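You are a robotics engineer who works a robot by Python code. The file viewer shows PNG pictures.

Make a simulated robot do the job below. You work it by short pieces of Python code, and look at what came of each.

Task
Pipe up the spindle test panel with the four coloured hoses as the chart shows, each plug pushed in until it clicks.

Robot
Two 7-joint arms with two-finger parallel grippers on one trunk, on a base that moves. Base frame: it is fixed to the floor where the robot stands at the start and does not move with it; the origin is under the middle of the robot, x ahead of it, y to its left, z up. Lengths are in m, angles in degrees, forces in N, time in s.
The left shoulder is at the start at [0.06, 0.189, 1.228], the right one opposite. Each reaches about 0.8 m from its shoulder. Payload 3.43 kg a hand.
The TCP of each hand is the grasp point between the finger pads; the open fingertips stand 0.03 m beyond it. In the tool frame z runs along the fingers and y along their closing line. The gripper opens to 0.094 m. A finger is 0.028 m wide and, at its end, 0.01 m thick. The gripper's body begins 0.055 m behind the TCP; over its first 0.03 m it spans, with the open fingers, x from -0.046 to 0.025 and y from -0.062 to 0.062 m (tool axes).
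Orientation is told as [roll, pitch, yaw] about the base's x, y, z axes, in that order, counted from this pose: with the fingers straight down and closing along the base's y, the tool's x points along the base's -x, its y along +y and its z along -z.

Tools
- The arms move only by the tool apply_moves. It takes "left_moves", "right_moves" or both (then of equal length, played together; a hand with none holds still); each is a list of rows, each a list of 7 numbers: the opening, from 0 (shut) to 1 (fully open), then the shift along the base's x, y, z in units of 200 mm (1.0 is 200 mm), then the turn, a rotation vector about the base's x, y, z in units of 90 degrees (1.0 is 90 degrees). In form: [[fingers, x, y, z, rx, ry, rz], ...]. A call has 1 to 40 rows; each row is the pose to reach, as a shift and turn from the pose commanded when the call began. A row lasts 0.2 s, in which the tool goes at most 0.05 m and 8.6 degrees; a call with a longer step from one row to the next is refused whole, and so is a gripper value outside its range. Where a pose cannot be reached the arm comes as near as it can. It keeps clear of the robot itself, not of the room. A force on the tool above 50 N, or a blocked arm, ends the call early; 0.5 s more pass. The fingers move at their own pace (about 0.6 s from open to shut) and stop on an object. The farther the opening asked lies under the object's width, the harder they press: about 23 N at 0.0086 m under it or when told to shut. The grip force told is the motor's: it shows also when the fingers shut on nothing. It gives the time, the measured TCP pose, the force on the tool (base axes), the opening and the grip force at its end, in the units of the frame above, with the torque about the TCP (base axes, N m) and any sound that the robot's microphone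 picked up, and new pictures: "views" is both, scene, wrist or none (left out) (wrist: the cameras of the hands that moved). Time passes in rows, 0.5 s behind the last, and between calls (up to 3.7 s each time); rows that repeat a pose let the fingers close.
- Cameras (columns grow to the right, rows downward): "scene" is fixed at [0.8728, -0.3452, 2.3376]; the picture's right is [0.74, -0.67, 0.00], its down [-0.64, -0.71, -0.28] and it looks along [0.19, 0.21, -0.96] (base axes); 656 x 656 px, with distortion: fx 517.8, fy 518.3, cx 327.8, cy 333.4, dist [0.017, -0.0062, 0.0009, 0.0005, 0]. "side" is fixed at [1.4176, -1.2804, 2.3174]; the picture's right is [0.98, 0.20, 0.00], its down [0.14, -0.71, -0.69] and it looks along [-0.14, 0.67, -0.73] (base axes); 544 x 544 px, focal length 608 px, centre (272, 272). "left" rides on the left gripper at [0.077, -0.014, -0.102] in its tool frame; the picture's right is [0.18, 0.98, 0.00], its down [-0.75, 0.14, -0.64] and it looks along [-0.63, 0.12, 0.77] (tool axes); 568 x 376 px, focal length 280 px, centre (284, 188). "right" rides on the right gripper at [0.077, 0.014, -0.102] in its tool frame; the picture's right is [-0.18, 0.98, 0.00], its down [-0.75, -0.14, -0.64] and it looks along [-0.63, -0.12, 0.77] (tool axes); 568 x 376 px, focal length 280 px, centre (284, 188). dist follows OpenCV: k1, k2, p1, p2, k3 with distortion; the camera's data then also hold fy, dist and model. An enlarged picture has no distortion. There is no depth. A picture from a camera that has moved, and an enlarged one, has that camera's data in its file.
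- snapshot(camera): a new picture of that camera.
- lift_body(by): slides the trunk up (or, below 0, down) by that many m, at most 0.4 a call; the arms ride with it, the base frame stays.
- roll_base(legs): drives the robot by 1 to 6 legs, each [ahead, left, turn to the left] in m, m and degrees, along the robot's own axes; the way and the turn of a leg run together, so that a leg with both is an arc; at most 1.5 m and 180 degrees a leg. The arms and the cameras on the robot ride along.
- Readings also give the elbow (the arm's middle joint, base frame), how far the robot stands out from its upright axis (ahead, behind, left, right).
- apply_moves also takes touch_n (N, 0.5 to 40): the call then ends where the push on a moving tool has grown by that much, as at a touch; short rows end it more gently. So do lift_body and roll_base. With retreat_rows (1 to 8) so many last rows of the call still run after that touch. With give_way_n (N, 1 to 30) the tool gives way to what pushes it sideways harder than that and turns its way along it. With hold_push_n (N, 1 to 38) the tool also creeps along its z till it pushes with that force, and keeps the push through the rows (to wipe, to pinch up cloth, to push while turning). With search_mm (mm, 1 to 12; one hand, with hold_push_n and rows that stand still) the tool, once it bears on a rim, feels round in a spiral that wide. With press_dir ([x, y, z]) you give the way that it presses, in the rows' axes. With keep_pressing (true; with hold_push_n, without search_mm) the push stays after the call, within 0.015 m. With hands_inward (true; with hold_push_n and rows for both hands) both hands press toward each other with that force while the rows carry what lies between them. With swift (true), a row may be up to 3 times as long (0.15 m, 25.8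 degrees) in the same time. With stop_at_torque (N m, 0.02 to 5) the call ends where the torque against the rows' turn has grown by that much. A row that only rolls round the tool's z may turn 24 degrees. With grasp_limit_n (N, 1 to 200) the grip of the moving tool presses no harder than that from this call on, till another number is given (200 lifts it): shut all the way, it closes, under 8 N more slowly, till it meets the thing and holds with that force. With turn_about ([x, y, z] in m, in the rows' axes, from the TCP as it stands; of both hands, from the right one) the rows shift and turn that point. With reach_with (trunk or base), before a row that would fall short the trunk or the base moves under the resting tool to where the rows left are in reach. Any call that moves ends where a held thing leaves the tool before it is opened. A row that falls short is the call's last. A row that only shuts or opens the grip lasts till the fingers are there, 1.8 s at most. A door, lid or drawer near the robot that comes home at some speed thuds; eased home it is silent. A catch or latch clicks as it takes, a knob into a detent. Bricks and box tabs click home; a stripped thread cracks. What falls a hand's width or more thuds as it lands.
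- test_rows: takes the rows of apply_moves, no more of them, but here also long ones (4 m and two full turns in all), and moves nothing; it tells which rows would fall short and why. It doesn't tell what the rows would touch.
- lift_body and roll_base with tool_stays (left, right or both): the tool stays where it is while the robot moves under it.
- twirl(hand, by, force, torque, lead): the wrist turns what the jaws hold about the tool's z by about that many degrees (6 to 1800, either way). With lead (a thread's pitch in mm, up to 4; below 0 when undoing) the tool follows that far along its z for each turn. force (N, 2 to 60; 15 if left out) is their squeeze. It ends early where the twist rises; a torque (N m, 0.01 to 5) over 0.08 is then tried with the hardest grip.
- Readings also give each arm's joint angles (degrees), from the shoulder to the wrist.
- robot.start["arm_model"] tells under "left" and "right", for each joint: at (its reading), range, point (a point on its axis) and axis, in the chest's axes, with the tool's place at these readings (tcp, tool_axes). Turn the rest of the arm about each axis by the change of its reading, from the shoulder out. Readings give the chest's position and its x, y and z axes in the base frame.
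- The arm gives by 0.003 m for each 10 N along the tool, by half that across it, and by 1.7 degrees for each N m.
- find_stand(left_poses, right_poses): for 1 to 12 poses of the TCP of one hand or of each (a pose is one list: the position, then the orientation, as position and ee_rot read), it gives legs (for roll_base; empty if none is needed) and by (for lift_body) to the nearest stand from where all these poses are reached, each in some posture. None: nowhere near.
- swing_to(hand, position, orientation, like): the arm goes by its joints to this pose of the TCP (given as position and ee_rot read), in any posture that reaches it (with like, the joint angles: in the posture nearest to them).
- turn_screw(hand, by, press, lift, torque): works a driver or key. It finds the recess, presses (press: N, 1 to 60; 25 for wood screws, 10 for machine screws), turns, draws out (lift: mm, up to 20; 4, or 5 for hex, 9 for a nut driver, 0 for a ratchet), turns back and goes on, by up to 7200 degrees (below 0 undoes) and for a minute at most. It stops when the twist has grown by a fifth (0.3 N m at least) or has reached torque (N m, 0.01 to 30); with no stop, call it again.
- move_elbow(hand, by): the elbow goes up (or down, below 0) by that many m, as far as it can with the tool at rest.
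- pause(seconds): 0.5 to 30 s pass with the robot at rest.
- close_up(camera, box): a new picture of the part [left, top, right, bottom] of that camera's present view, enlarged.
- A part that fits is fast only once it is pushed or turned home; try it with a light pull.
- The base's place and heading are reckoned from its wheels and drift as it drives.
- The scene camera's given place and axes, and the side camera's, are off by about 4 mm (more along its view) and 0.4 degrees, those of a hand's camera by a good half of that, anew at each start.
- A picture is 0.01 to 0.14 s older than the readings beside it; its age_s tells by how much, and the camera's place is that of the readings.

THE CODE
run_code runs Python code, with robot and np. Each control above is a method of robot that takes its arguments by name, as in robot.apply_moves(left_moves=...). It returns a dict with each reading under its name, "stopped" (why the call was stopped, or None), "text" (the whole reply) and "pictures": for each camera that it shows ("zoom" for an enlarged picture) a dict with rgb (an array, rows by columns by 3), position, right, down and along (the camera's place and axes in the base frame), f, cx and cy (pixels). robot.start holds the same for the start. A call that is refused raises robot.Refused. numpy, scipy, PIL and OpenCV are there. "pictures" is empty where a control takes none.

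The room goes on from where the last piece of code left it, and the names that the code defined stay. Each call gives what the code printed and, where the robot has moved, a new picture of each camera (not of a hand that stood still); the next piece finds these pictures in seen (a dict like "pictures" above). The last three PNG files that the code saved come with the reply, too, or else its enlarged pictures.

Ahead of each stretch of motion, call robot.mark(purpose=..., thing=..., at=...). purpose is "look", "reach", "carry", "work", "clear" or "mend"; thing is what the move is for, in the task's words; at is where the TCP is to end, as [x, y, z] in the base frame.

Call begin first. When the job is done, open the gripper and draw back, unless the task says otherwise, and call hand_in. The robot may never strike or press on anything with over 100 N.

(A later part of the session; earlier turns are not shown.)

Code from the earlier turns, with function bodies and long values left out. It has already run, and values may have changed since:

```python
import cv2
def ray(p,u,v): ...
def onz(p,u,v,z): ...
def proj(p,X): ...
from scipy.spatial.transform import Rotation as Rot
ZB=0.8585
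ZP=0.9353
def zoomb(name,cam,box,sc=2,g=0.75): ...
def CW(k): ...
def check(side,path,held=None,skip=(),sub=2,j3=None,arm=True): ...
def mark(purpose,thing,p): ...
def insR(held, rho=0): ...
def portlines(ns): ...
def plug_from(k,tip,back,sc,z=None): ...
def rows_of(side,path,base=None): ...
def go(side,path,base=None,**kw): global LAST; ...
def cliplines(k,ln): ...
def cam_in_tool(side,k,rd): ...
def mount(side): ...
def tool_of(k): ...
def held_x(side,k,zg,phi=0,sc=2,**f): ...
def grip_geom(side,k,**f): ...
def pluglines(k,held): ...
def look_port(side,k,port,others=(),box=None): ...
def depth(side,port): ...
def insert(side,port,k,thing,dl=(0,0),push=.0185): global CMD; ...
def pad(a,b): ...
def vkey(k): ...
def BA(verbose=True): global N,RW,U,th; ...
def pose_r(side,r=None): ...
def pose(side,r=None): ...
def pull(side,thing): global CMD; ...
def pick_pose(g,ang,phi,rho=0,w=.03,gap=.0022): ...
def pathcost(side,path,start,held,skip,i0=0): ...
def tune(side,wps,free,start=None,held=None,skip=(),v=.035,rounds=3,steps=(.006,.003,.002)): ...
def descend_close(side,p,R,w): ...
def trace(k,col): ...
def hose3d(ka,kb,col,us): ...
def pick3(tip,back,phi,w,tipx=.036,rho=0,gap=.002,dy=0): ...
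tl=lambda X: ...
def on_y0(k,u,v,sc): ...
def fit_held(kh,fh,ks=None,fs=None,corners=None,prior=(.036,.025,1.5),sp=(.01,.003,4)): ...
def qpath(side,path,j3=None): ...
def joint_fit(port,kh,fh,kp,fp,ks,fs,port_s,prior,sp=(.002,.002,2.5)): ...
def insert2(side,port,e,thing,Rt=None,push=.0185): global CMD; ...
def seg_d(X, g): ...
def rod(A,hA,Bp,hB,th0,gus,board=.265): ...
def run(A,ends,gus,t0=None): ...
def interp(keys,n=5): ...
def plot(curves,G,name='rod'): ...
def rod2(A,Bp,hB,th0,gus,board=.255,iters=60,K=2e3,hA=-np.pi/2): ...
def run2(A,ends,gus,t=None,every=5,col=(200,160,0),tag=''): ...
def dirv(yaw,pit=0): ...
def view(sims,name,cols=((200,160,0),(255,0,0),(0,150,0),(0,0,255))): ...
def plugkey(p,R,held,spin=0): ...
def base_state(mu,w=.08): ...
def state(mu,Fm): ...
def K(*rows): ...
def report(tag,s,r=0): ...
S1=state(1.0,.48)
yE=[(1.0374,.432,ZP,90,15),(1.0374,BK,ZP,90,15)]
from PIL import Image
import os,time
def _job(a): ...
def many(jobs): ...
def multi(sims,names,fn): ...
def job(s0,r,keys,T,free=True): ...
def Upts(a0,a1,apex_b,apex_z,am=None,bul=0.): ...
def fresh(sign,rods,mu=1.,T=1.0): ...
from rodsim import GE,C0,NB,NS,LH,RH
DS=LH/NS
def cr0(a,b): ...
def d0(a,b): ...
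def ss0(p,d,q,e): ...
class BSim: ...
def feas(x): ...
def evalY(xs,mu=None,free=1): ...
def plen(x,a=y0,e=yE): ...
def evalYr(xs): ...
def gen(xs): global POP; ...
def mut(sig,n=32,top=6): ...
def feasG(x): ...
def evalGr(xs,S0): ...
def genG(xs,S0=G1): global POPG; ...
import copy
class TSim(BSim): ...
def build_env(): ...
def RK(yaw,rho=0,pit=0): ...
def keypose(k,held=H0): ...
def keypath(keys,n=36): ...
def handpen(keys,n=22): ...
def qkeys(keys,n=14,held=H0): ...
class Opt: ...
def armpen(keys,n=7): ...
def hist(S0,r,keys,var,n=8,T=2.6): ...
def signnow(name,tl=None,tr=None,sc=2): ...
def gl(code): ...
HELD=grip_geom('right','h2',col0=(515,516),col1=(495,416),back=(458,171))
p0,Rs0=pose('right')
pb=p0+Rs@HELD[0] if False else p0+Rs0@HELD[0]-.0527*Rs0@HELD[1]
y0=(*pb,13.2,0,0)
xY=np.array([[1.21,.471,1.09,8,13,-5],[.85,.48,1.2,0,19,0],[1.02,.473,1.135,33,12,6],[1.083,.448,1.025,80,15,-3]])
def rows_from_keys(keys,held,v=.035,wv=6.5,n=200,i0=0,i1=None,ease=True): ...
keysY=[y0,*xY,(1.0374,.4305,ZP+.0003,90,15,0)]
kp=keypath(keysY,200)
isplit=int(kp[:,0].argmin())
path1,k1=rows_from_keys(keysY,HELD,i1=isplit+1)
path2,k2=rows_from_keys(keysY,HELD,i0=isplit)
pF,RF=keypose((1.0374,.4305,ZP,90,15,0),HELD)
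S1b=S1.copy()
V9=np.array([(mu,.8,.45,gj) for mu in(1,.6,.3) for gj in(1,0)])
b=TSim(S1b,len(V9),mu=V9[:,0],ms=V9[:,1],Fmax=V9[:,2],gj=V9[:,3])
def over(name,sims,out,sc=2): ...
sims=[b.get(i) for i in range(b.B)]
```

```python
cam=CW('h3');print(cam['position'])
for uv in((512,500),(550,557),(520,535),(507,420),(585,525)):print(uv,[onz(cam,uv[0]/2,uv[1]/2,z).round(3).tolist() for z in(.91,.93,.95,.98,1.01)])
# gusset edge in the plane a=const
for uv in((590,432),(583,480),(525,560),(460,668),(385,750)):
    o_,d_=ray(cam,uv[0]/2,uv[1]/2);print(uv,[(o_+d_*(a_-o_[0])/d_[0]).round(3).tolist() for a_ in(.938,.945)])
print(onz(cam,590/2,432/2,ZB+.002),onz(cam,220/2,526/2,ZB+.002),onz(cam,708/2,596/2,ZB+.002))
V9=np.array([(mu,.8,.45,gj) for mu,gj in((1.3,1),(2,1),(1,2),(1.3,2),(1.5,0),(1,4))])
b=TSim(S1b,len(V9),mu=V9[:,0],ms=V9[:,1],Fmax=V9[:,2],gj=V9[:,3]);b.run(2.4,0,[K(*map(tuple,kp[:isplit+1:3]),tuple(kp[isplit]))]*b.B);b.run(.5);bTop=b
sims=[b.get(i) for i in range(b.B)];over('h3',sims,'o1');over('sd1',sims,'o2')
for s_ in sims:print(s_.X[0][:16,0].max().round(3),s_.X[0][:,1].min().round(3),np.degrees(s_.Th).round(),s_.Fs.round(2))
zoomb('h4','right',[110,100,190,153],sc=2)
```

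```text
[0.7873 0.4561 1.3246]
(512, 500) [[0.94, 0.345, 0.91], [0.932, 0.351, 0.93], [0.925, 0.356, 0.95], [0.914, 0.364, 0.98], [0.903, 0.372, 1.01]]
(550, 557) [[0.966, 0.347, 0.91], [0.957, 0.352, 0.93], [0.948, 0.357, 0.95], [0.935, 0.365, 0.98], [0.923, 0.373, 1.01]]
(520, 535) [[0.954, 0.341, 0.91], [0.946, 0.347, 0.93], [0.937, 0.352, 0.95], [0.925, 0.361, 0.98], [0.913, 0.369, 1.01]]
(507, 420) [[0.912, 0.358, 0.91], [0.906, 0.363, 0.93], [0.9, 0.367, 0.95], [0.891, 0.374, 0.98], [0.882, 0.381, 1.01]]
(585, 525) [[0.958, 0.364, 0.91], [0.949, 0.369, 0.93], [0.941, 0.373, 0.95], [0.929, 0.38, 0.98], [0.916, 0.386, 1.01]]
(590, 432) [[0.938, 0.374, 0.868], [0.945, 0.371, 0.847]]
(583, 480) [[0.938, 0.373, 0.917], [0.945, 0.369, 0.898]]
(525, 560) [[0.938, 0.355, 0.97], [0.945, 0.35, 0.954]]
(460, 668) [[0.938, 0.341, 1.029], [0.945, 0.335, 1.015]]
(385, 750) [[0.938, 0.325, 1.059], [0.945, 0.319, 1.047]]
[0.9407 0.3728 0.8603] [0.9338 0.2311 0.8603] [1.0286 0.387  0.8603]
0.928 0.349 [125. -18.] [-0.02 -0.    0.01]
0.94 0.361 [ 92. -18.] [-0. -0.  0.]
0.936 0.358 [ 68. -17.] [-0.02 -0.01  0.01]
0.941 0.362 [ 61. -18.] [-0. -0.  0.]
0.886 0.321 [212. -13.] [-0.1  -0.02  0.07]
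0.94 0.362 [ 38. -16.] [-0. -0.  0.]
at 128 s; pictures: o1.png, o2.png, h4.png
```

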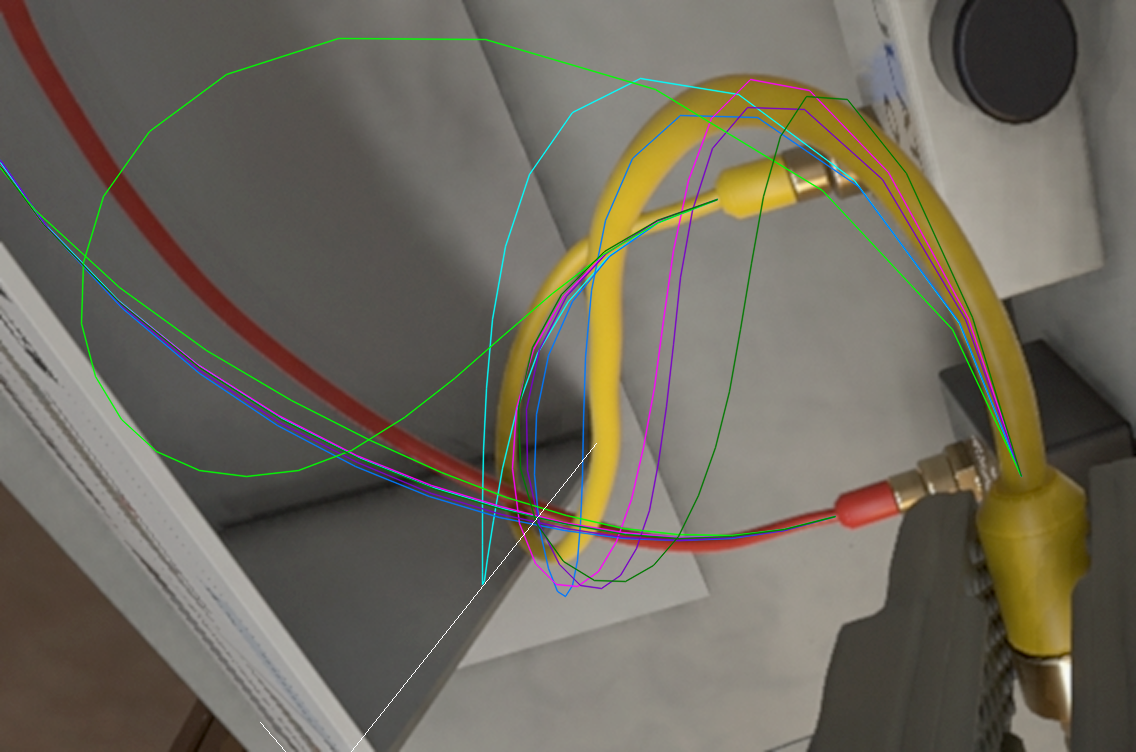

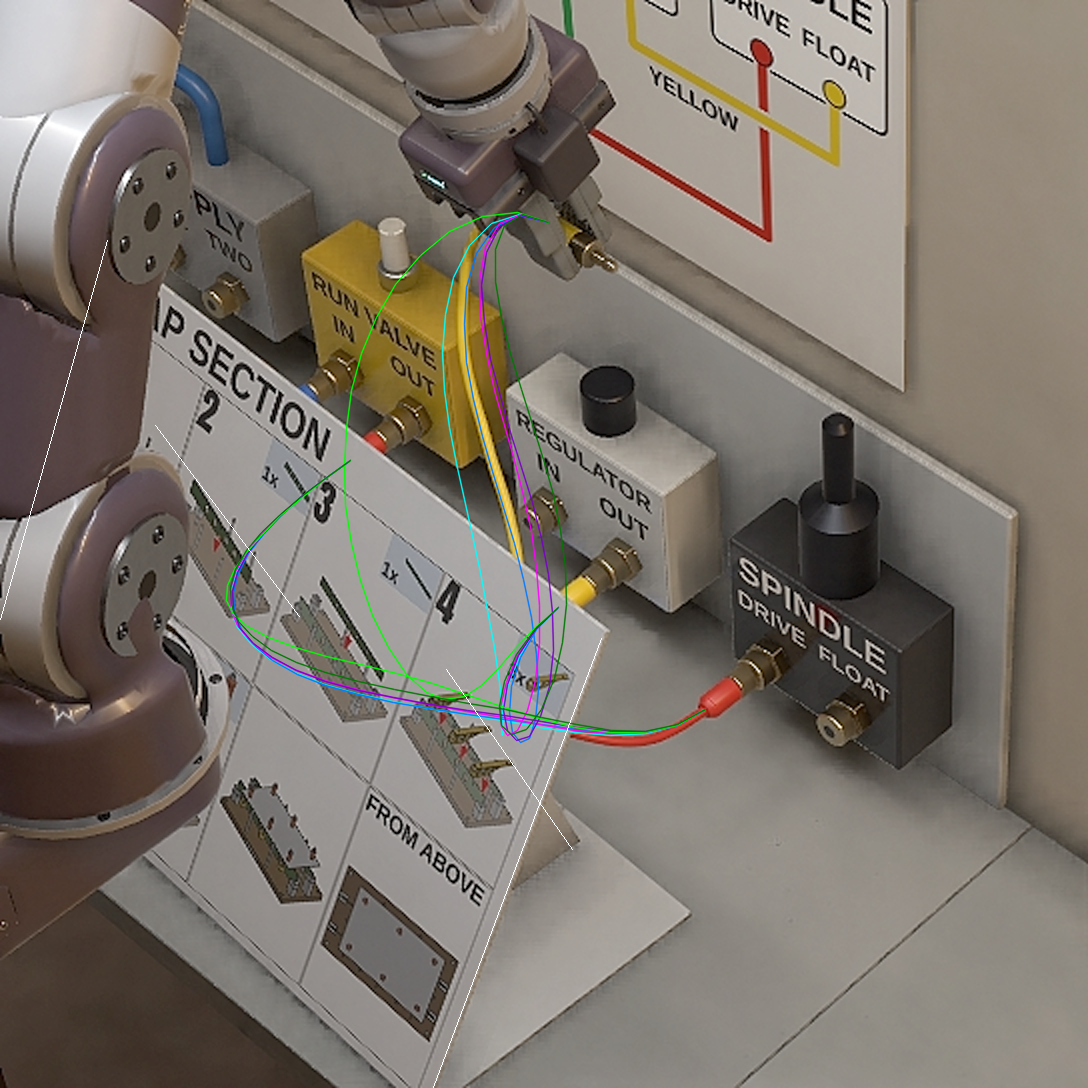

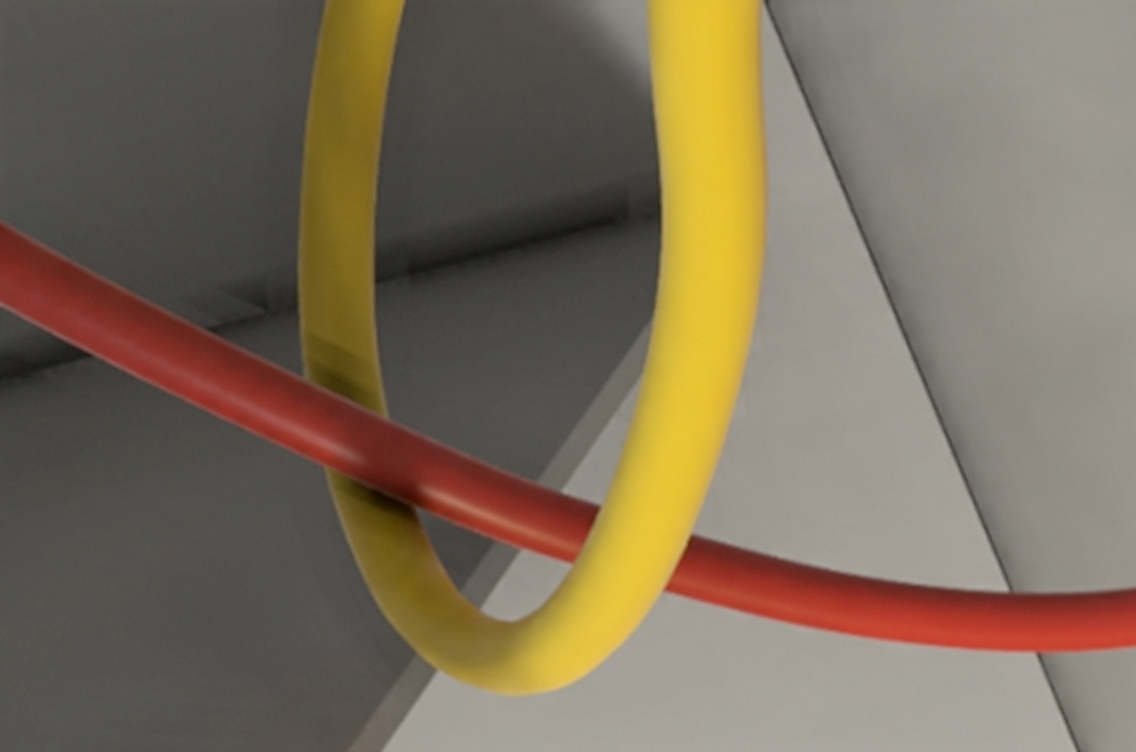

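```python
def tile(b0,n):
    o=copy.copy(b0);B=b0.B
    for k_,v_ in b0.__dict__.items():
        if isinstance(v_,np.ndarray):
            if k_ in('X','V','fz','fb','fe','fh','sign','Fs'):setattr(o,k_,np.concatenate([v_]*n,1))
            else:setattr(o,k_,np.concatenate([v_]*n,0))
    o.B=B*n;return o
VS=np.array([(2,.6,.4,1),(1,.95,.38,1.7),(1.4,.8,.38,1.4),(1,.5,.38,2)])
bT=TSim(S1b,len(VS),mu=VS[:,0],ms=VS[:,1],Fmax=VS[:,2],gj=VS[:,3]);bT.free[:]=0;bT.run(2.4,0,[K(*map(tuple,kp[:isplit+1:3]),tuple(kp[isplit]))]*bT.B);bT.run(.5);bT.free[:]=1;bT.peak[:]=0
over('h3',[bT.get(i) for i in range(4)],'o1')
class Opt2(Opt):
    def gen(s,xs,gs=None):
        gs=gs or [s.geo(x) for x in xs];nv=s.S0.B;b=tile(s.S0,len(xs))
        b.run(s.T,s.r,[K(s.k0,*map(tuple,x),*s.kE) for x in xs for _ in range(nv)]);b.run(.5)
        off=np.hypot(b.sign[0],b.sign[1])*1000;c=np.nan_to_num(off+2*np.degrees(b.tilt)+1.5*np.degrees(b.tmax)+20*np.abs(b.Fs[1])+60*np.abs(b.sign[2]),nan=999).reshape(-1,nv)
        for i,x in enumerate(xs):
            sl=slice(i*nv,i*nv+nv);s.pop.append(dict(f=c[i].mean()+gs[i]+8*plen(x,s.k0,s.kE),x=x,g=gs[i],off=off[sl].round(),tilt=np.degrees(b.tilt[sl]).round(),tmax=np.degrees(b.tmax[sl]).round(),S=[b.get(j) for j in range(i*nv,i*nv+nv)]))
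        s.pop.sort(key=lambda d:d['f']);s.pop=s.pop[:40]
kT=tuple(kp[isplit])
lo2=np.array([[.74,.42,1.08,-10,0,-25],[.9,.43,1.05,-15,-5,-20],[1.02,.43,.95,30,0,-15]]);hi2=np.array([[.95,.51,1.3,90,30,25],[1.12,.51,1.25,110,30,25],[1.15,.47,1.10,115,28,15]])
O2=Opt2(bT,0,kT,yE,lo2,hi2,np.array([.858,.43,.94]),2.0)
sd=[np.array(v,float) for v in([[.92,.478,1.18,12,16,3],[1.02,.473,1.135,33,12,6],[1.083,.448,1.025,80,15,-3]],[[.86,.47,1.16,35,16,0],[1.0,.473,1.13,45,12,6],[1.083,.448,1.025,80,15,-3]],[[.80,.47,1.2,30,16,0],[1.0,.473,1.14,45,12,6],[1.083,.448,1.025,80,15,-3]])]
t=time.time();O2.gen(sd,[0,0,0]);O2.show();O2.step(.17,seeds=sd,n=24,tmax=20);print(time.time()-t);O2.show(10);print([round(d['f']) for d in O2.pop]);multi(O2.pop[0]['S'],list('0123'),'m1')
```

```text
46.8 g 0 [21. 24. 21. 55.] [0. 0. 0. 0.] [0. 0. 0. 0.] [[0.8, 0.47, 1.2, 30.0, 16.0, 0.0], [1.0, 0.473, 1.14, 45.0, 12.0, 6.0], [1.083, 0.448, 1.025, 80.0, 15.0, -3.0]]
70.8 g 0 [51. 52. 55. 38.] [0. 0. 0. 0.] [0. 3. 2. 0.] [[0.86, 0.47, 1.16, 35.0, 16.0, 0.0], [1.0, 0.473, 1.13, 45.0, 12.0, 6.0], [1.083, 0.448, 1.025, 80.0, 15.0, -3.0]]
77.3 g 0 [54. 52. 55. 53.] [0. 0. 0. 0.] [0. 1. 0. 0.] [[0.92, 0.478, 1.18, 12.0, 16.0, 3.0], [1.02, 0.473, 1.135, 33.0, 12.0, 6.0], [1.083, 0.448, 1.025, 80.0, 15.0, -3.0]]
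57.415926933288574
41.9 g 0.0 [21. 36. 30. 26.] [0. 0. 0. 0.] [2. 0. 0. 0.] [[0.787, 0.48, 1.2, 35.0, 10.0, 11.0], [0.928, 0.473, 1.14, 45.0, 12.0, 6.0], [1.072, 0.448, 1.018, 80.0, 17.0, -3.0]]
45.9 g 0.0 [21. 21. 21. 52.] [0. 0. 0. 0.] [0. 0. 0. 0.] [[0.778, 0.474, 1.201, 47.0, 15.0, -4.0], [0.999, 0.47, 1.158, 41.0, 6.0, -0.0], [1.083, 0.449, 1.025, 75.0, 15.0, -2.0]]
46.2 g 0.0 [21. 37. 36. 35.] [0. 0. 0. 0.] [0. 1. 0. 0.] [[0.835, 0.47, 1.194, 34.0, 15.0, 13.0], [1.0, 0.453, 1.133, 35.0, 12.0, 20.0], [1.094, 0.439, 1.029, 87.0, 15.0, -3.0]]
46.8 g 0 [21. 24. 21. 55.] [0. 0. 0. 0.] [0. 0. 0. 0.] [[0.8, 0.47, 1.2, 30.0, 16.0, 0.0], [1.0, 0.473, 1.14, 45.0, 12.0, 6.0], [1.083, 0.448, 1.025, 80.0, 15.0, -3.0]]
49.1 g 0.0 [32. 26. 31. 35.] [0. 1. 0. 0.] [0. 7. 1. 0.] [[0.772, 0.474, 1.194, 35.0, 16.0, 0.0], [1.0, 0.473, 1.131, 49.0, 21.0, 9.0], [1.096, 0.448, 1.011, 68.0, 15.0, -9.0]]
62.6 g 0.0 [55. 22. 55. 32.] [0. 0. 0. 0.] [0. 5. 0. 0.] [[0.906, 0.506, 1.149, 17.0, 12.0, -6.0], [1.015, 0.467, 1.134, 36.0, 16.0, 6.0], [1.102, 0.448, 1.039, 56.0, 15.0, -3.0]]
68.2 g 0.0 [21. 56. 56. 55.] [0. 0. 0. 0.] [0. 1. 0. 0.] [[0.853, 0.473, 1.146, 10.0, 19.0, 6.0], [1.024, 0.473, 1.138, 34.0, 12.0, 6.0], [1.083, 0.451, 0.994, 76.0, 15.0, -3.0]]
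68.6 g 0.0 [21. 51. 52. 54.] [0. 0. 0. 0.] [0. 4. 3. 0.] [[0.834, 0.486, 1.177, 33.0, 17.0, 6.0], [1.064, 0.445, 1.171, 45.0, 12.0, 4.0], [1.089, 0.448, 1.025, 79.0, 11.0, -2.0]]
70.8 g 0 [51. 52. 55. 38.] [0. 0. 0. 0.] [0. 3. 2. 0.] [[0.86, 0.47, 1.16, 35.0, 16.0, 0.0], [1.0, 0.473, 1.13, 45.0, 12.0, 6.0], [1.083, 0.448, 1.025, 80.0, 15.0, -3.0]]
74.0 g 0.0 [48. 49. 53. 52.] [0. 0. 0. 0.] [0. 2. 0. 0.] [[0.897, 0.47, 1.187, 32.0, 19.0, 4.0], [1.002, 0.473, 1.13, 64.0, 12.0, -2.0], [1.083, 0.448, 1.081, 87.0, 20.0, -3.0]]
[42, 46, 46, 47, 49, 63, 68, 69, 71, 74, 74, 75, 76, 77, 77, 77, 77, 78, 147]
at 128 s; pictures: o1.png, m1.png
```

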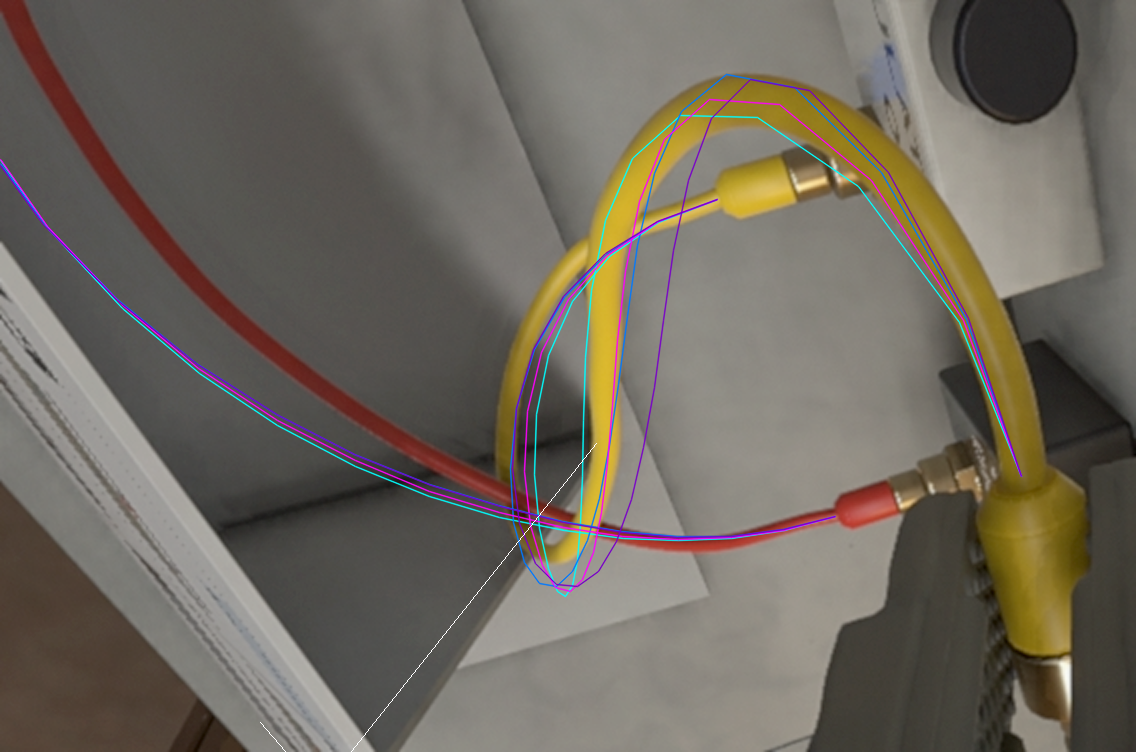

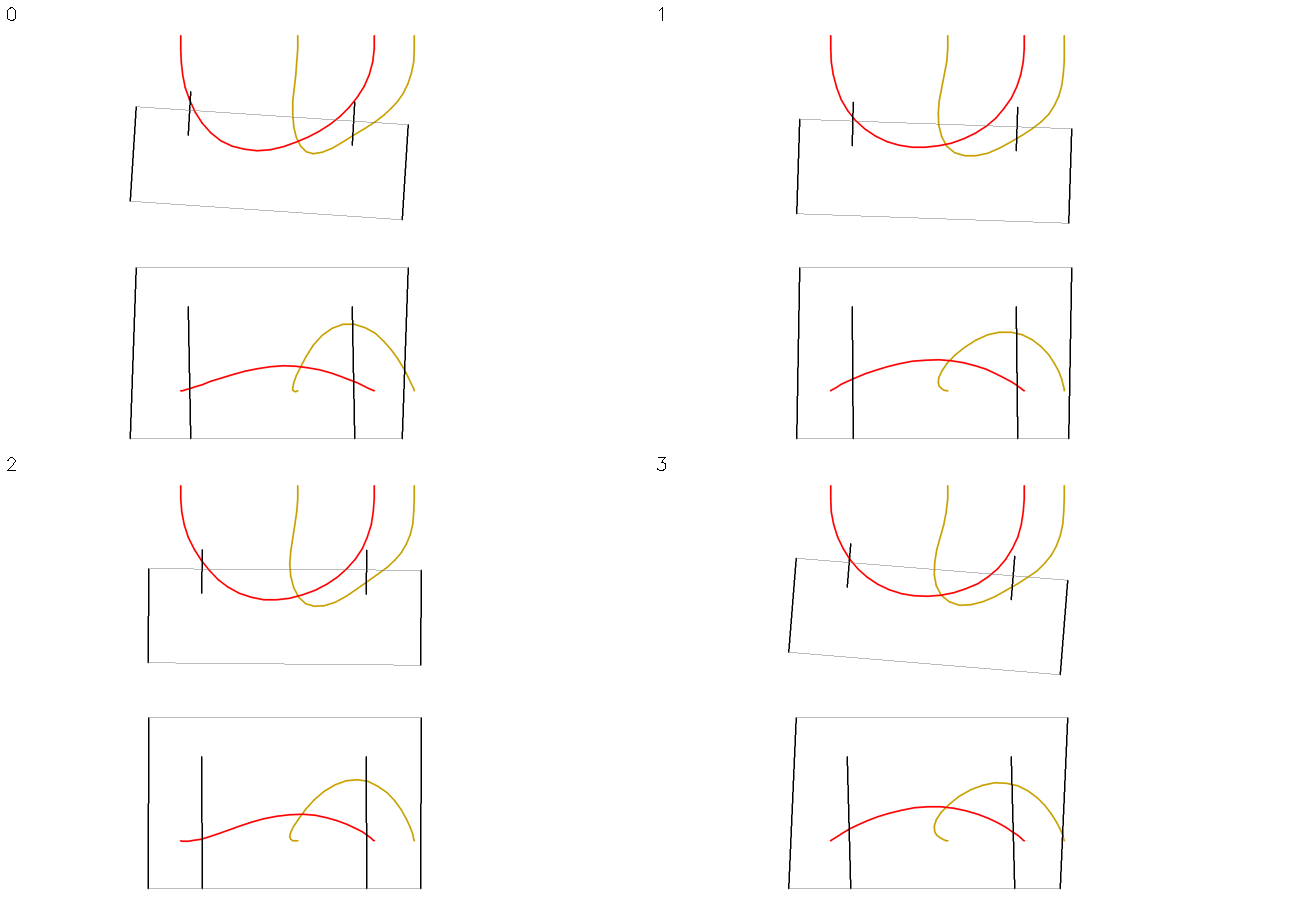

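```python
cam=CW('h3');cs_=CW('sd1')
redH=np.array([(14,0),(60,95),(150,220),(260,335),(380,428),(512,498),(620,535),(700,545),(780,532)]);redS=np.array([(575,733),(610,742),(650,737),(690,717)])
yelH=np.array([(680,210),(620,230),(560,275),(522,340),(507,420),(515,510),(550,553),(590,520),(604,420),(606,300),(625,200),(680,120),(745,98),(830,130),(920,215),(995,350)]);yelS=np.array([(474,235),(463,300),(470,370),(495,460),(517,555)])
def cdist(cam,X,pts):
    from scipy.interpolate import CubicSpline
    c=CubicSpline(np.arange(len(X)),X)(np.linspace(1,len(X)-2,300));q=np.array([proj(cam,p)*2 for p in c]);return np.sqrt((np.linalg.norm(q[None]-pts[:,None],axis=2).min(1)**2).mean())
def fiterr(s_):return [round(cdist(cam,s_.X[1],redH),1),round(cdist(cs_,s_.X[1],redS),1),round(cdist(cam,s_.X[0],yelH),1),round(cdist(cs_,s_.X[0],yelS),1)]
t=time.time();FIT=[]
for LH in(.488,.472):
    DS=LH/NS;VF=np.array([(mu,gj,w) for mu in(.8,1.,1.3) for gj in(.8,1.2,1.7) for w in(.08,.16,.26)])
    b=TSim(S1b,len(VF),mu=VF[:,0],gj=VF[:,1],w=VF[:,2]);b.free[:]=0;b.run(.5);b.run(2.4,0,[K(*map(tuple,kp[:isplit+1:3]),tuple(kp[isplit]))]*b.B);b.run(.4)
    FIT+=[(np.sum(fiterr(b.get(i))),LH,VF[i].tolist(),fiterr(b.get(i)),b.get(i)) for i in range(b.B)]
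FIT.sort(key=lambda z:z[0]);print(time.time()-t)
for f_ in FIT[:14]:print(f_[:4])
over('h3',[f_[4] for f_ in FIT[:4]],'o1')
```

```text
36.44503450393677
(np.float64(50.099999999999994), 0.472, [1.3, 1.2, 0.26], [np.float64(18.4), np.float64(6.7), np.float64(16.7), np.float64(8.3)])
(np.float64(51.099999999999994), 0.472, [0.8, 1.7, 0.16], [np.float64(24.4), np.float64(6.6), np.float64(11.4), np.float64(8.7)])
(np.float64(53.6), 0.472, [1.0, 1.7, 0.16], [np.float64(24.2), np.float64(7.3), np.float64(12.7), np.float64(9.4)])
(np.float64(54.2), 0.472, [1.0, 1.7, 0.08], [np.float64(27.0), np.float64(7.7), np.float64(12.0), np.float64(7.5)])
(np.float64(56.4), 0.472, [0.8, 1.7, 0.26], [np.float64(19.7), np.float64(6.3), np.float64(17.4), np.float64(13.0)])
(np.float64(57.2), 0.472, [1.0, 1.7, 0.26], [np.float64(19.1), np.float64(6.8), np.float64(18.1), np.float64(13.2)])
(np.float64(59.400000000000006), 0.472, [0.8, 1.7, 0.08], [np.float64(27.2), np.float64(7.0), np.float64(16.6), np.float64(8.6)])
(np.float64(61.2), 0.472, [1.3, 1.2, 0.16], [np.float64(23.9), np.float64(7.1), np.float64(20.4), np.float64(9.8)])
(np.float64(62.99999999999999), 0.472, [1.0, 1.2, 0.26], [np.float64(19.2), np.float64(5.7), np.float64(25.2), np.float64(12.9)])
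(np.float64(64.2), 0.472, [1.3, 1.7, 0.16], [np.float64(24.2), np.float64(7.7), np.float64(18.6), np.float64(13.7)])
(np.float64(64.4), 0.472, [1.3, 1.7, 0.08], [np.float64(27.4), np.float64(8.3), np.float64(16.8), np.float64(11.9)])
(np.float64(64.6), 0.472, [1.3, 1.7, 0.26], [np.float64(19.0), np.float64(7.0), np.float64(22.3), np.float64(16.3)])
(np.float64(67.30000000000001), 0.488, [1.0, 1.2, 0.26], [np.float64(41.7), np.float64(4.0), np.float64(15.1), np.float64(6.5)])
(np.float64(75.3), 0.488, [0.8, 1.2, 0.26], [np.float64(42.1), np.float64(3.9), np.float64(20.2), np.float64(9.1)])
at 128 s; pictures: o1.png
```

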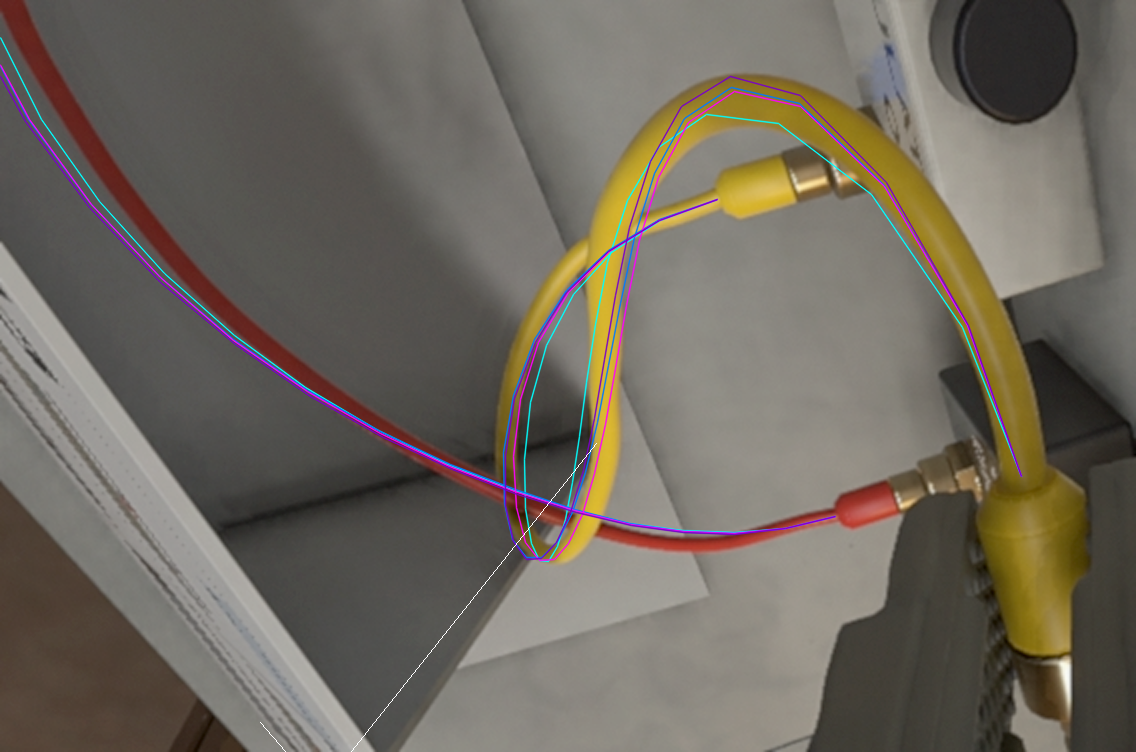

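```python
LH=.475;DS=LH/NS
VS=np.array([(1,.6,.4,1.7,.12),(.8,.95,.38,1.7,.16),(1.3,.8,.38,1.3,.2),(1,.5,.38,2,.08)])
bT=TSim(S1b,len(VS),mu=VS[:,0],ms=VS[:,1],Fmax=VS[:,2],gj=VS[:,3],w=VS[:,4]);bT.free[:]=0;bT.run(.5);bT.run(2.4,0,[K(*map(tuple,kp[:isplit+1:3]),tuple(kp[isplit]))]*bT.B);bT.run(.5);bT.free[:]=1;bT.peak[:]=0
print([fiterr(bT.get(i)) for i in range(4)])
class Opt3(Opt2):
    def geo(s,x):return handpen([s.k0,*x,s.kE[0]],16)[0]
lo2=np.array([[.70,.42,1.10,-10,0,-25],[.88,.43,1.05,-15,-5,-20],[1.02,.43,.95,30,0,-15]]);hi2=np.array([[.86,.51,1.3,110,30,25],[1.10,.51,1.25,110,30,25],[1.15,.47,1.10,115,28,15]])
O2=Opt3(bT,0,kT,yE,lo2,hi2,np.array([.858,.43,.94]),2.2)
sd=[np.array(v,float) for v in([[.78,.475,1.2,47,15,-4],[1.0,.47,1.155,41,6,0],[1.083,.449,1.025,75,15,-2]],[[.77,.47,1.2,70,12,-5],[.98,.473,1.15,50,12,6],[1.083,.448,1.025,80,15,-3]],[[.79,.47,1.22,60,12,-5],[1.0,.473,1.16,55,12,6],[1.083,.448,1.025,80,15,-3]])]
t=time.time();O2.step(.17,seeds=sd,n=40,tmax=14);print(time.time()-t);O2.show(12);print([round(d['f']) for d in O2.pop])
```

```text
[[np.float64(32.8), np.float64(6.7), np.float64(16.7), np.float64(11.5)], [np.float64(30.6), np.float64(6.1), np.float64(15.9), np.float64(11.5)], [np.float64(29.7), np.float64(6.3), np.float64(14.4), np.float64(7.2)], [np.float64(33.9), np.float64(7.6), np.float64(20.8), np.float64(17.2)]]
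40.7640163898468
36.4 g 0.0 [21. 21. 21. 21.] [0. 0. 0. 0.] [0. 0. 0. 0.] [[0.786, 0.472, 1.211, 54.0, 12.0, -5.0], [0.993, 0.455, 1.158, 60.0, -0.0, 7.0], [1.083, 0.448, 0.996, 63.0, 15.0, -7.0]]
37.4 g 0.0 [21. 21. 21. 22.] [0. 0. 0. 0.] [0. 4. 0. 0.] [[0.816, 0.489, 1.248, 56.0, 14.0, -4.0], [1.031, 0.458, 1.152, 45.0, 19.0, 2.0], [1.062, 0.452, 1.025, 74.0, 15.0, -2.0]]
38.8 g 0.0 [21. 21. 21. 21.] [0. 0. 0. 0.] [0. 0. 0. 0.] [[0.756, 0.456, 1.2, 79.0, 6.0, -6.0], [0.926, 0.447, 1.197, 22.0, 4.0, 8.0], [1.065, 0.448, 1.013, 80.0, 19.0, 1.0]]
41.9 g 0.0 [21. 21. 21. 29.] [0. 0. 0. 0.] [0. 1. 0. 0.] [[0.78, 0.482, 1.266, 51.0, 15.0, -4.0], [1.0, 0.45, 1.155, 6.0, 6.0, 13.0], [1.079, 0.445, 1.025, 51.0, 19.0, -2.0]]
43.0 g 0.0 [21. 21. 21. 25.] [0. 0. 0. 0.] [0. 5. 8. 0.] [[0.754, 0.478, 1.218, 65.0, 14.0, -8.0], [0.991, 0.473, 1.155, 57.0, 15.0, 6.0], [1.047, 0.452, 1.025, 80.0, 14.0, -3.0]]
43.8 g 0.0 [21. 21. 35. 26.] [0. 0. 0. 0.] [0. 0. 0. 0.] [[0.742, 0.471, 1.2, 77.0, 12.0, -5.0], [0.926, 0.456, 1.162, 48.0, 9.0, 8.0], [1.083, 0.442, 1.025, 80.0, 14.0, -12.0]]
45.4 g 0.0 [32. 23. 33. 21.] [0. 0. 0. 0.] [0. 5. 0. 0.] [[0.797, 0.457, 1.2, 45.0, 20.0, 2.0], [1.0, 0.47, 1.138, 58.0, 5.0, -1.0], [1.083, 0.445, 0.996, 93.0, 16.0, -2.0]]
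49.9 g 0.1 [29. 28. 34. 35.] [0. 0. 0. 0.] [0. 5. 0. 0.] [[0.791, 0.479, 1.236, 37.0, 12.0, -5.0], [0.944, 0.473, 1.136, 53.0, 23.0, 17.0], [1.083, 0.448, 1.025, 94.0, 24.0, -3.0]]
51.0 g 1.3 [21. 21. 28. 48.] [0. 0. 0. 0.] [0. 3. 0. 0.] [[0.77, 0.476, 1.217, 60.0, 12.0, -18.0], [0.958, 0.473, 1.127, 55.0, 9.0, 6.0], [1.083, 0.448, 1.023, 84.0, 15.0, -11.0]]
51.5 g 0.0 [30. 23. 30. 36.] [0. 2. 0. 0.] [0. 9. 1. 0.] [[0.766, 0.473, 1.229, 35.0, 14.0, -2.0], [1.0, 0.471, 1.144, 83.0, 15.0, 3.0], [1.102, 0.448, 1.025, 85.0, 24.0, -6.0]]
53.1 g 0.0 [27. 24. 37. 28.] [0. 2. 0. 0.] [1. 9. 6. 0.] [[0.762, 0.466, 1.2, 70.0, 12.0, -5.0], [1.018, 0.455, 1.12, 62.0, 11.0, -1.0], [1.1, 0.448, 1.062, 80.0, 16.0, -5.0]]
53.2 g 0.2 [24. 22. 22. 48.] [0. 1. 0. 0.] [0. 7. 1. 0.] [[0.798, 0.486, 1.2, 100.0, 12.0, -5.0], [0.942, 0.452, 1.15, 50.0, 10.0, 6.0], [1.081, 0.457, 1.037, 108.0, 20.0, -3.0]]
[36, 37, 39, 42, 43, 44, 45, 50, 51, 52, 53, 53, 53, 54, 54, 58, 59, 62, 62, 64, 67, 67, 68, 69, 69, 72, 75, 75, 75, 77, 77, 78, 80, 80, 84, 85, 85, 86, 91, 94]
at 128 s; pictures: none, as the robot has not moved
```

```python
t=time.time();O2.step(.13,n=44,tmax=14);print(time.time()-t);O2.show(12);print([round(d['f']) for d in O2.pop]);multi(O2.pop[0]['S'],list('0123'),'m1')
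```

```text
50.80280017852783
36.1 g 0.0 [21. 21. 21. 21.] [0. 0. 0. 0.] [0. 0. 0. 0.] [[0.801, 0.481, 1.236, 46.0, 18.0, -4.0], [1.005, 0.446, 1.163, 39.0, 16.0, 2.0], [1.074, 0.444, 1.013, 86.0, 17.0, 3.0]]
36.3 g 0.0 [21. 21. 21. 21.] [0. 0. 0. 0.] [0. 0. 0. 0.] [[0.799, 0.486, 1.26, 57.0, 14.0, -4.0], [0.961, 0.454, 1.122, 44.0, 13.0, 10.0], [1.059, 0.453, 1.024, 61.0, 18.0, -6.0]]
36.4 g 0.0 [21. 21. 21. 21.] [0. 0. 0. 0.] [0. 0. 0. 0.] [[0.786, 0.472, 1.211, 54.0, 12.0, -5.0], [0.993, 0.455, 1.158, 60.0, -0.0, 7.0], [1.083, 0.448, 0.996, 63.0, 15.0, -7.0]]
36.6 g 0.0 [21. 21. 21. 21.] [0. 0. 0. 0.] [0. 0. 0. 0.] [[0.792, 0.479, 1.237, 61.0, 12.0, -4.0], [1.008, 0.457, 1.138, 37.0, 16.0, 4.0], [1.058, 0.448, 1.022, 75.0, 19.0, 1.0]]
36.6 g 0.0 [21. 21. 21. 21.] [0. 0. 0. 0.] [0. 0. 0. 0.] [[0.789, 0.477, 1.22, 70.0, 8.0, -4.0], [0.969, 0.451, 1.186, 49.0, 10.0, 2.0], [1.061, 0.45, 1.018, 63.0, 20.0, -1.0]]
36.7 g 0.0 [21. 21. 21. 21.] [0. 0. 0. 0.] [0. 1. 1. 0.] [[0.802, 0.463, 1.209, 48.0, 11.0, -9.0], [0.98, 0.454, 1.155, 52.0, 1.0, 6.0], [1.069, 0.441, 0.999, 73.0, 13.0, -5.0]]
36.7 g 0.0 [21. 21. 21. 21.] [0. 0. 0. 0.] [0. 1. 0. 0.] [[0.784, 0.483, 1.232, 58.0, 9.0, -13.0], [1.011, 0.465, 1.133, 62.0, 15.0, 5.0], [1.054, 0.452, 1.024, 77.0, 15.0, -6.0]]
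36.9 g 0.0 [21. 21. 21. 21.] [0. 0. 0. 0.] [0. 0. 0. 0.] [[0.794, 0.502, 1.248, 56.0, 14.0, -4.0], [1.003, 0.451, 1.152, 45.0, 26.0, 4.0], [1.062, 0.461, 1.025, 59.0, 13.0, -2.0]]
37.1 g 0.0 [21. 21. 21. 20.] [0. 0. 0. 0.] [0. 0. 0. 0.] [[0.757, 0.442, 1.207, 54.0, 5.0, -6.0], [0.886, 0.434, 1.197, 44.0, 9.0, 8.0], [1.065, 0.452, 1.001, 79.0, 19.0, -3.0]]
37.1 g 0.0 [21. 21. 21. 21.] [0. 0. 0. 0.] [0. 1. 1. 0.] [[0.815, 0.483, 1.266, 57.0, 15.0, 5.0], [1.018, 0.457, 1.154, 50.0, 7.0, 3.0], [1.069, 0.445, 0.997, 73.0, 16.0, -4.0]]
37.4 g 0.0 [21. 21. 21. 22.] [0. 0. 0. 0.] [0. 4. 0. 0.] [[0.816, 0.489, 1.248, 56.0, 14.0, -4.0], [1.031, 0.458, 1.152, 45.0, 19.0, 2.0], [1.062, 0.452, 1.025, 74.0, 15.0, -2.0]]
37.6 g 0.0 [21. 21. 21. 21.] [0. 0. 0. 0.] [0. 0. 0. 0.] [[0.762, 0.473, 1.211, 55.0, 12.0, -5.0], [0.956, 0.466, 1.172, 74.0, -0.0, 4.0], [1.083, 0.448, 1.008, 50.0, 18.0, -6.0]]
[36, 36, 36, 37, 37, 37, 37, 37, 37, 37, 37, 38, 38, 38, 38, 38, 38, 38, 39, 39, 39, 39, 39, 39, 40, 40, 40, 41, 41, 41, 42, 42, 43, 44, 44, 45, 45, 45, 45, 46]
at 128 s; pictures: m1.png
```

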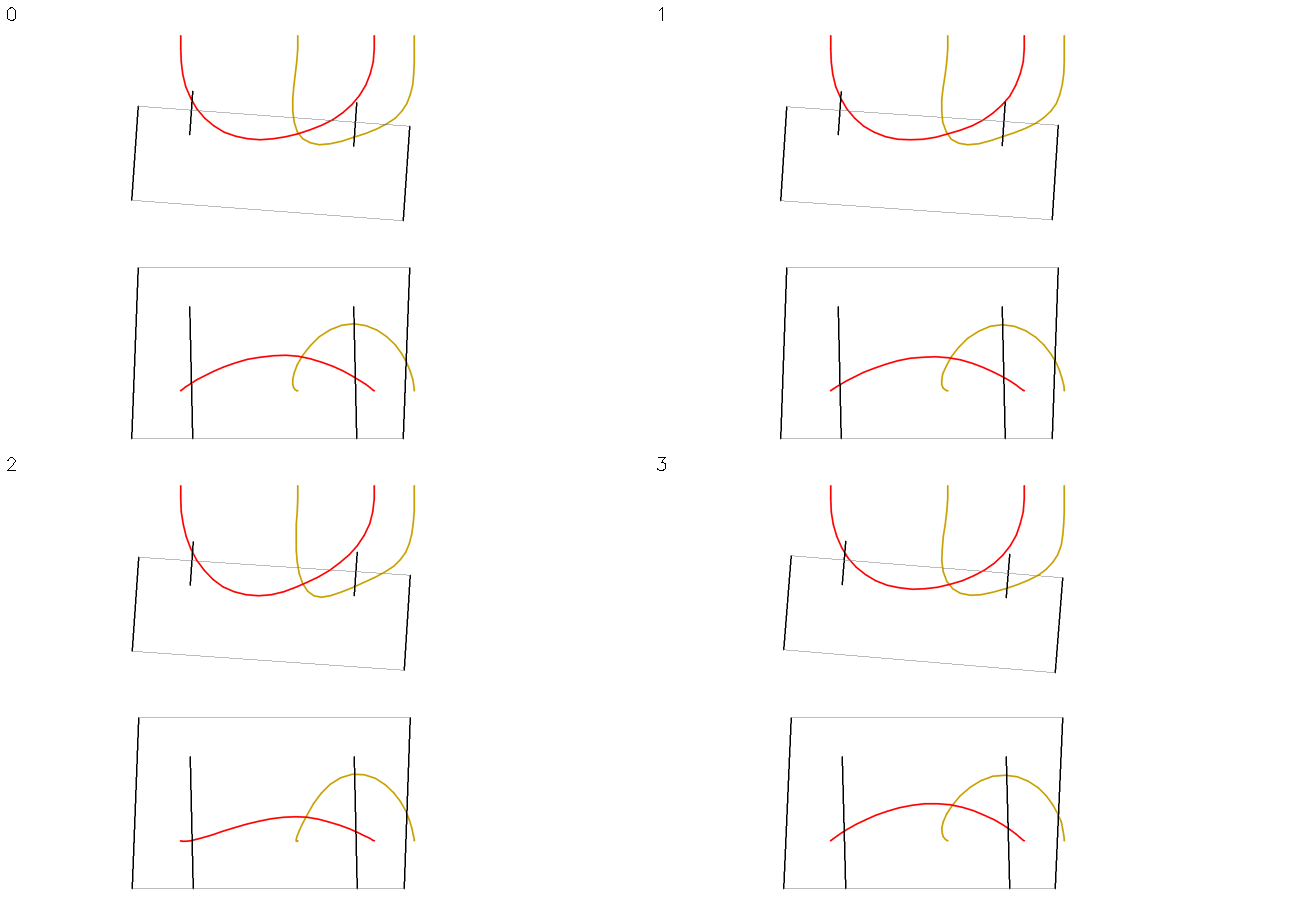

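```python
x2=np.array([[.785,.478,1.235,57,13,-5],[.99,.453,1.155,48,12,4],[1.066,.449,1.012,70,17,-3]])
keys2=[kT,*x2,(1.0374,.4305,ZP+.0003,90,15,0)]
kp2=keypath(keys2,200);is2=int(kp2[:,0].argmin());print(is2,kp2[is2])
pathA,_=rows_from_keys(keys2,HELD,i1=is2+1,wv=7.5);pathB,_=rows_from_keys(keys2,HELD,i0=is2)
check('right',pathA+pathB,held=HELD);qpath('right',pathA+pathB);print(len(pathA),len(pathB))
tx=robot.test_rows(right_moves=rows_of('right',pathA+pathB))['text'];print(tx)
if 'every row' in tx:
    r=go('right',pathA)
    zoomb('sg1','scene',[160,340,380,460],sc=2);zoomb('sd1','side',[110,160,310,360],sc=2);zoomb('h3','right',[0,0,568,376],sc=2)
    bA=copy.deepcopy(bT);bA.run(.6,0,[K(*map(tuple,kp2[:is2+1:2]),tuple(kp2[is2]))]*bA.B);bA.run(.5);sims=[bA.get(i) for i in range(4)];over('h3',sims,'h3o');over('sd1',sims,'sd1o')
    Image.open('sg1.png').save('sg1b.png')
```

```text
40 [ 0.785   0.478   1.235  56.9996 12.9919 -4.9996]
26 rows; end q [ 18.  68.   7.  95.  46.  20. -63.] gamma 81 [(4.9, 24, 'plug', 'port_FLOAT'), (14.3, 22, 'plug', 'blk_spi'), (15.1, 24, 'plug', 'hex_FLOAT')]
[[-17, 18, 121], [-11, 19, 109], [-6, 21, 98], [-3, 23, 88], [0, 26, 80], [2, 28, 71], [4, 30, 64], [5, 32, 56], [6, 34, 52], [6, 35, 50], [8, 34, 47], [11, 33, 41], [15, 32, 35], [18, 32, 29], [21, 32, 22], [23, 31, 16], [25, 31, 10], [28, 28, 1], [35, 24, -14], [45, 22, -32], [53, 21, -49], [56, 21, -59], [54, 21, -62], [50, 21, -63], [47, 20, -63], [46, 20, -63]]
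10 16
every row is in reach
t 130.4 stopped None chest [0.7877 0.021  1.3497]
right [0.7977 0.4869 1.26  ] x [-0.546 -0.834 -0.084] z [-0.146  0.194 -0.97 ] F [ 0.2  0.5 -0.1] T [ 0.02 -0.03  0.04] open 0.0147 21.3 q [-22.2, 26.5, 0.2, 106.5, 6.4, 33.4, 49.8]
  > right joints allow a turn about the tool's z of: [120.0, -220.0]
at 133 s; pictures: scene, right, side, h3o.png, sd1o.png, sg1b.png
```

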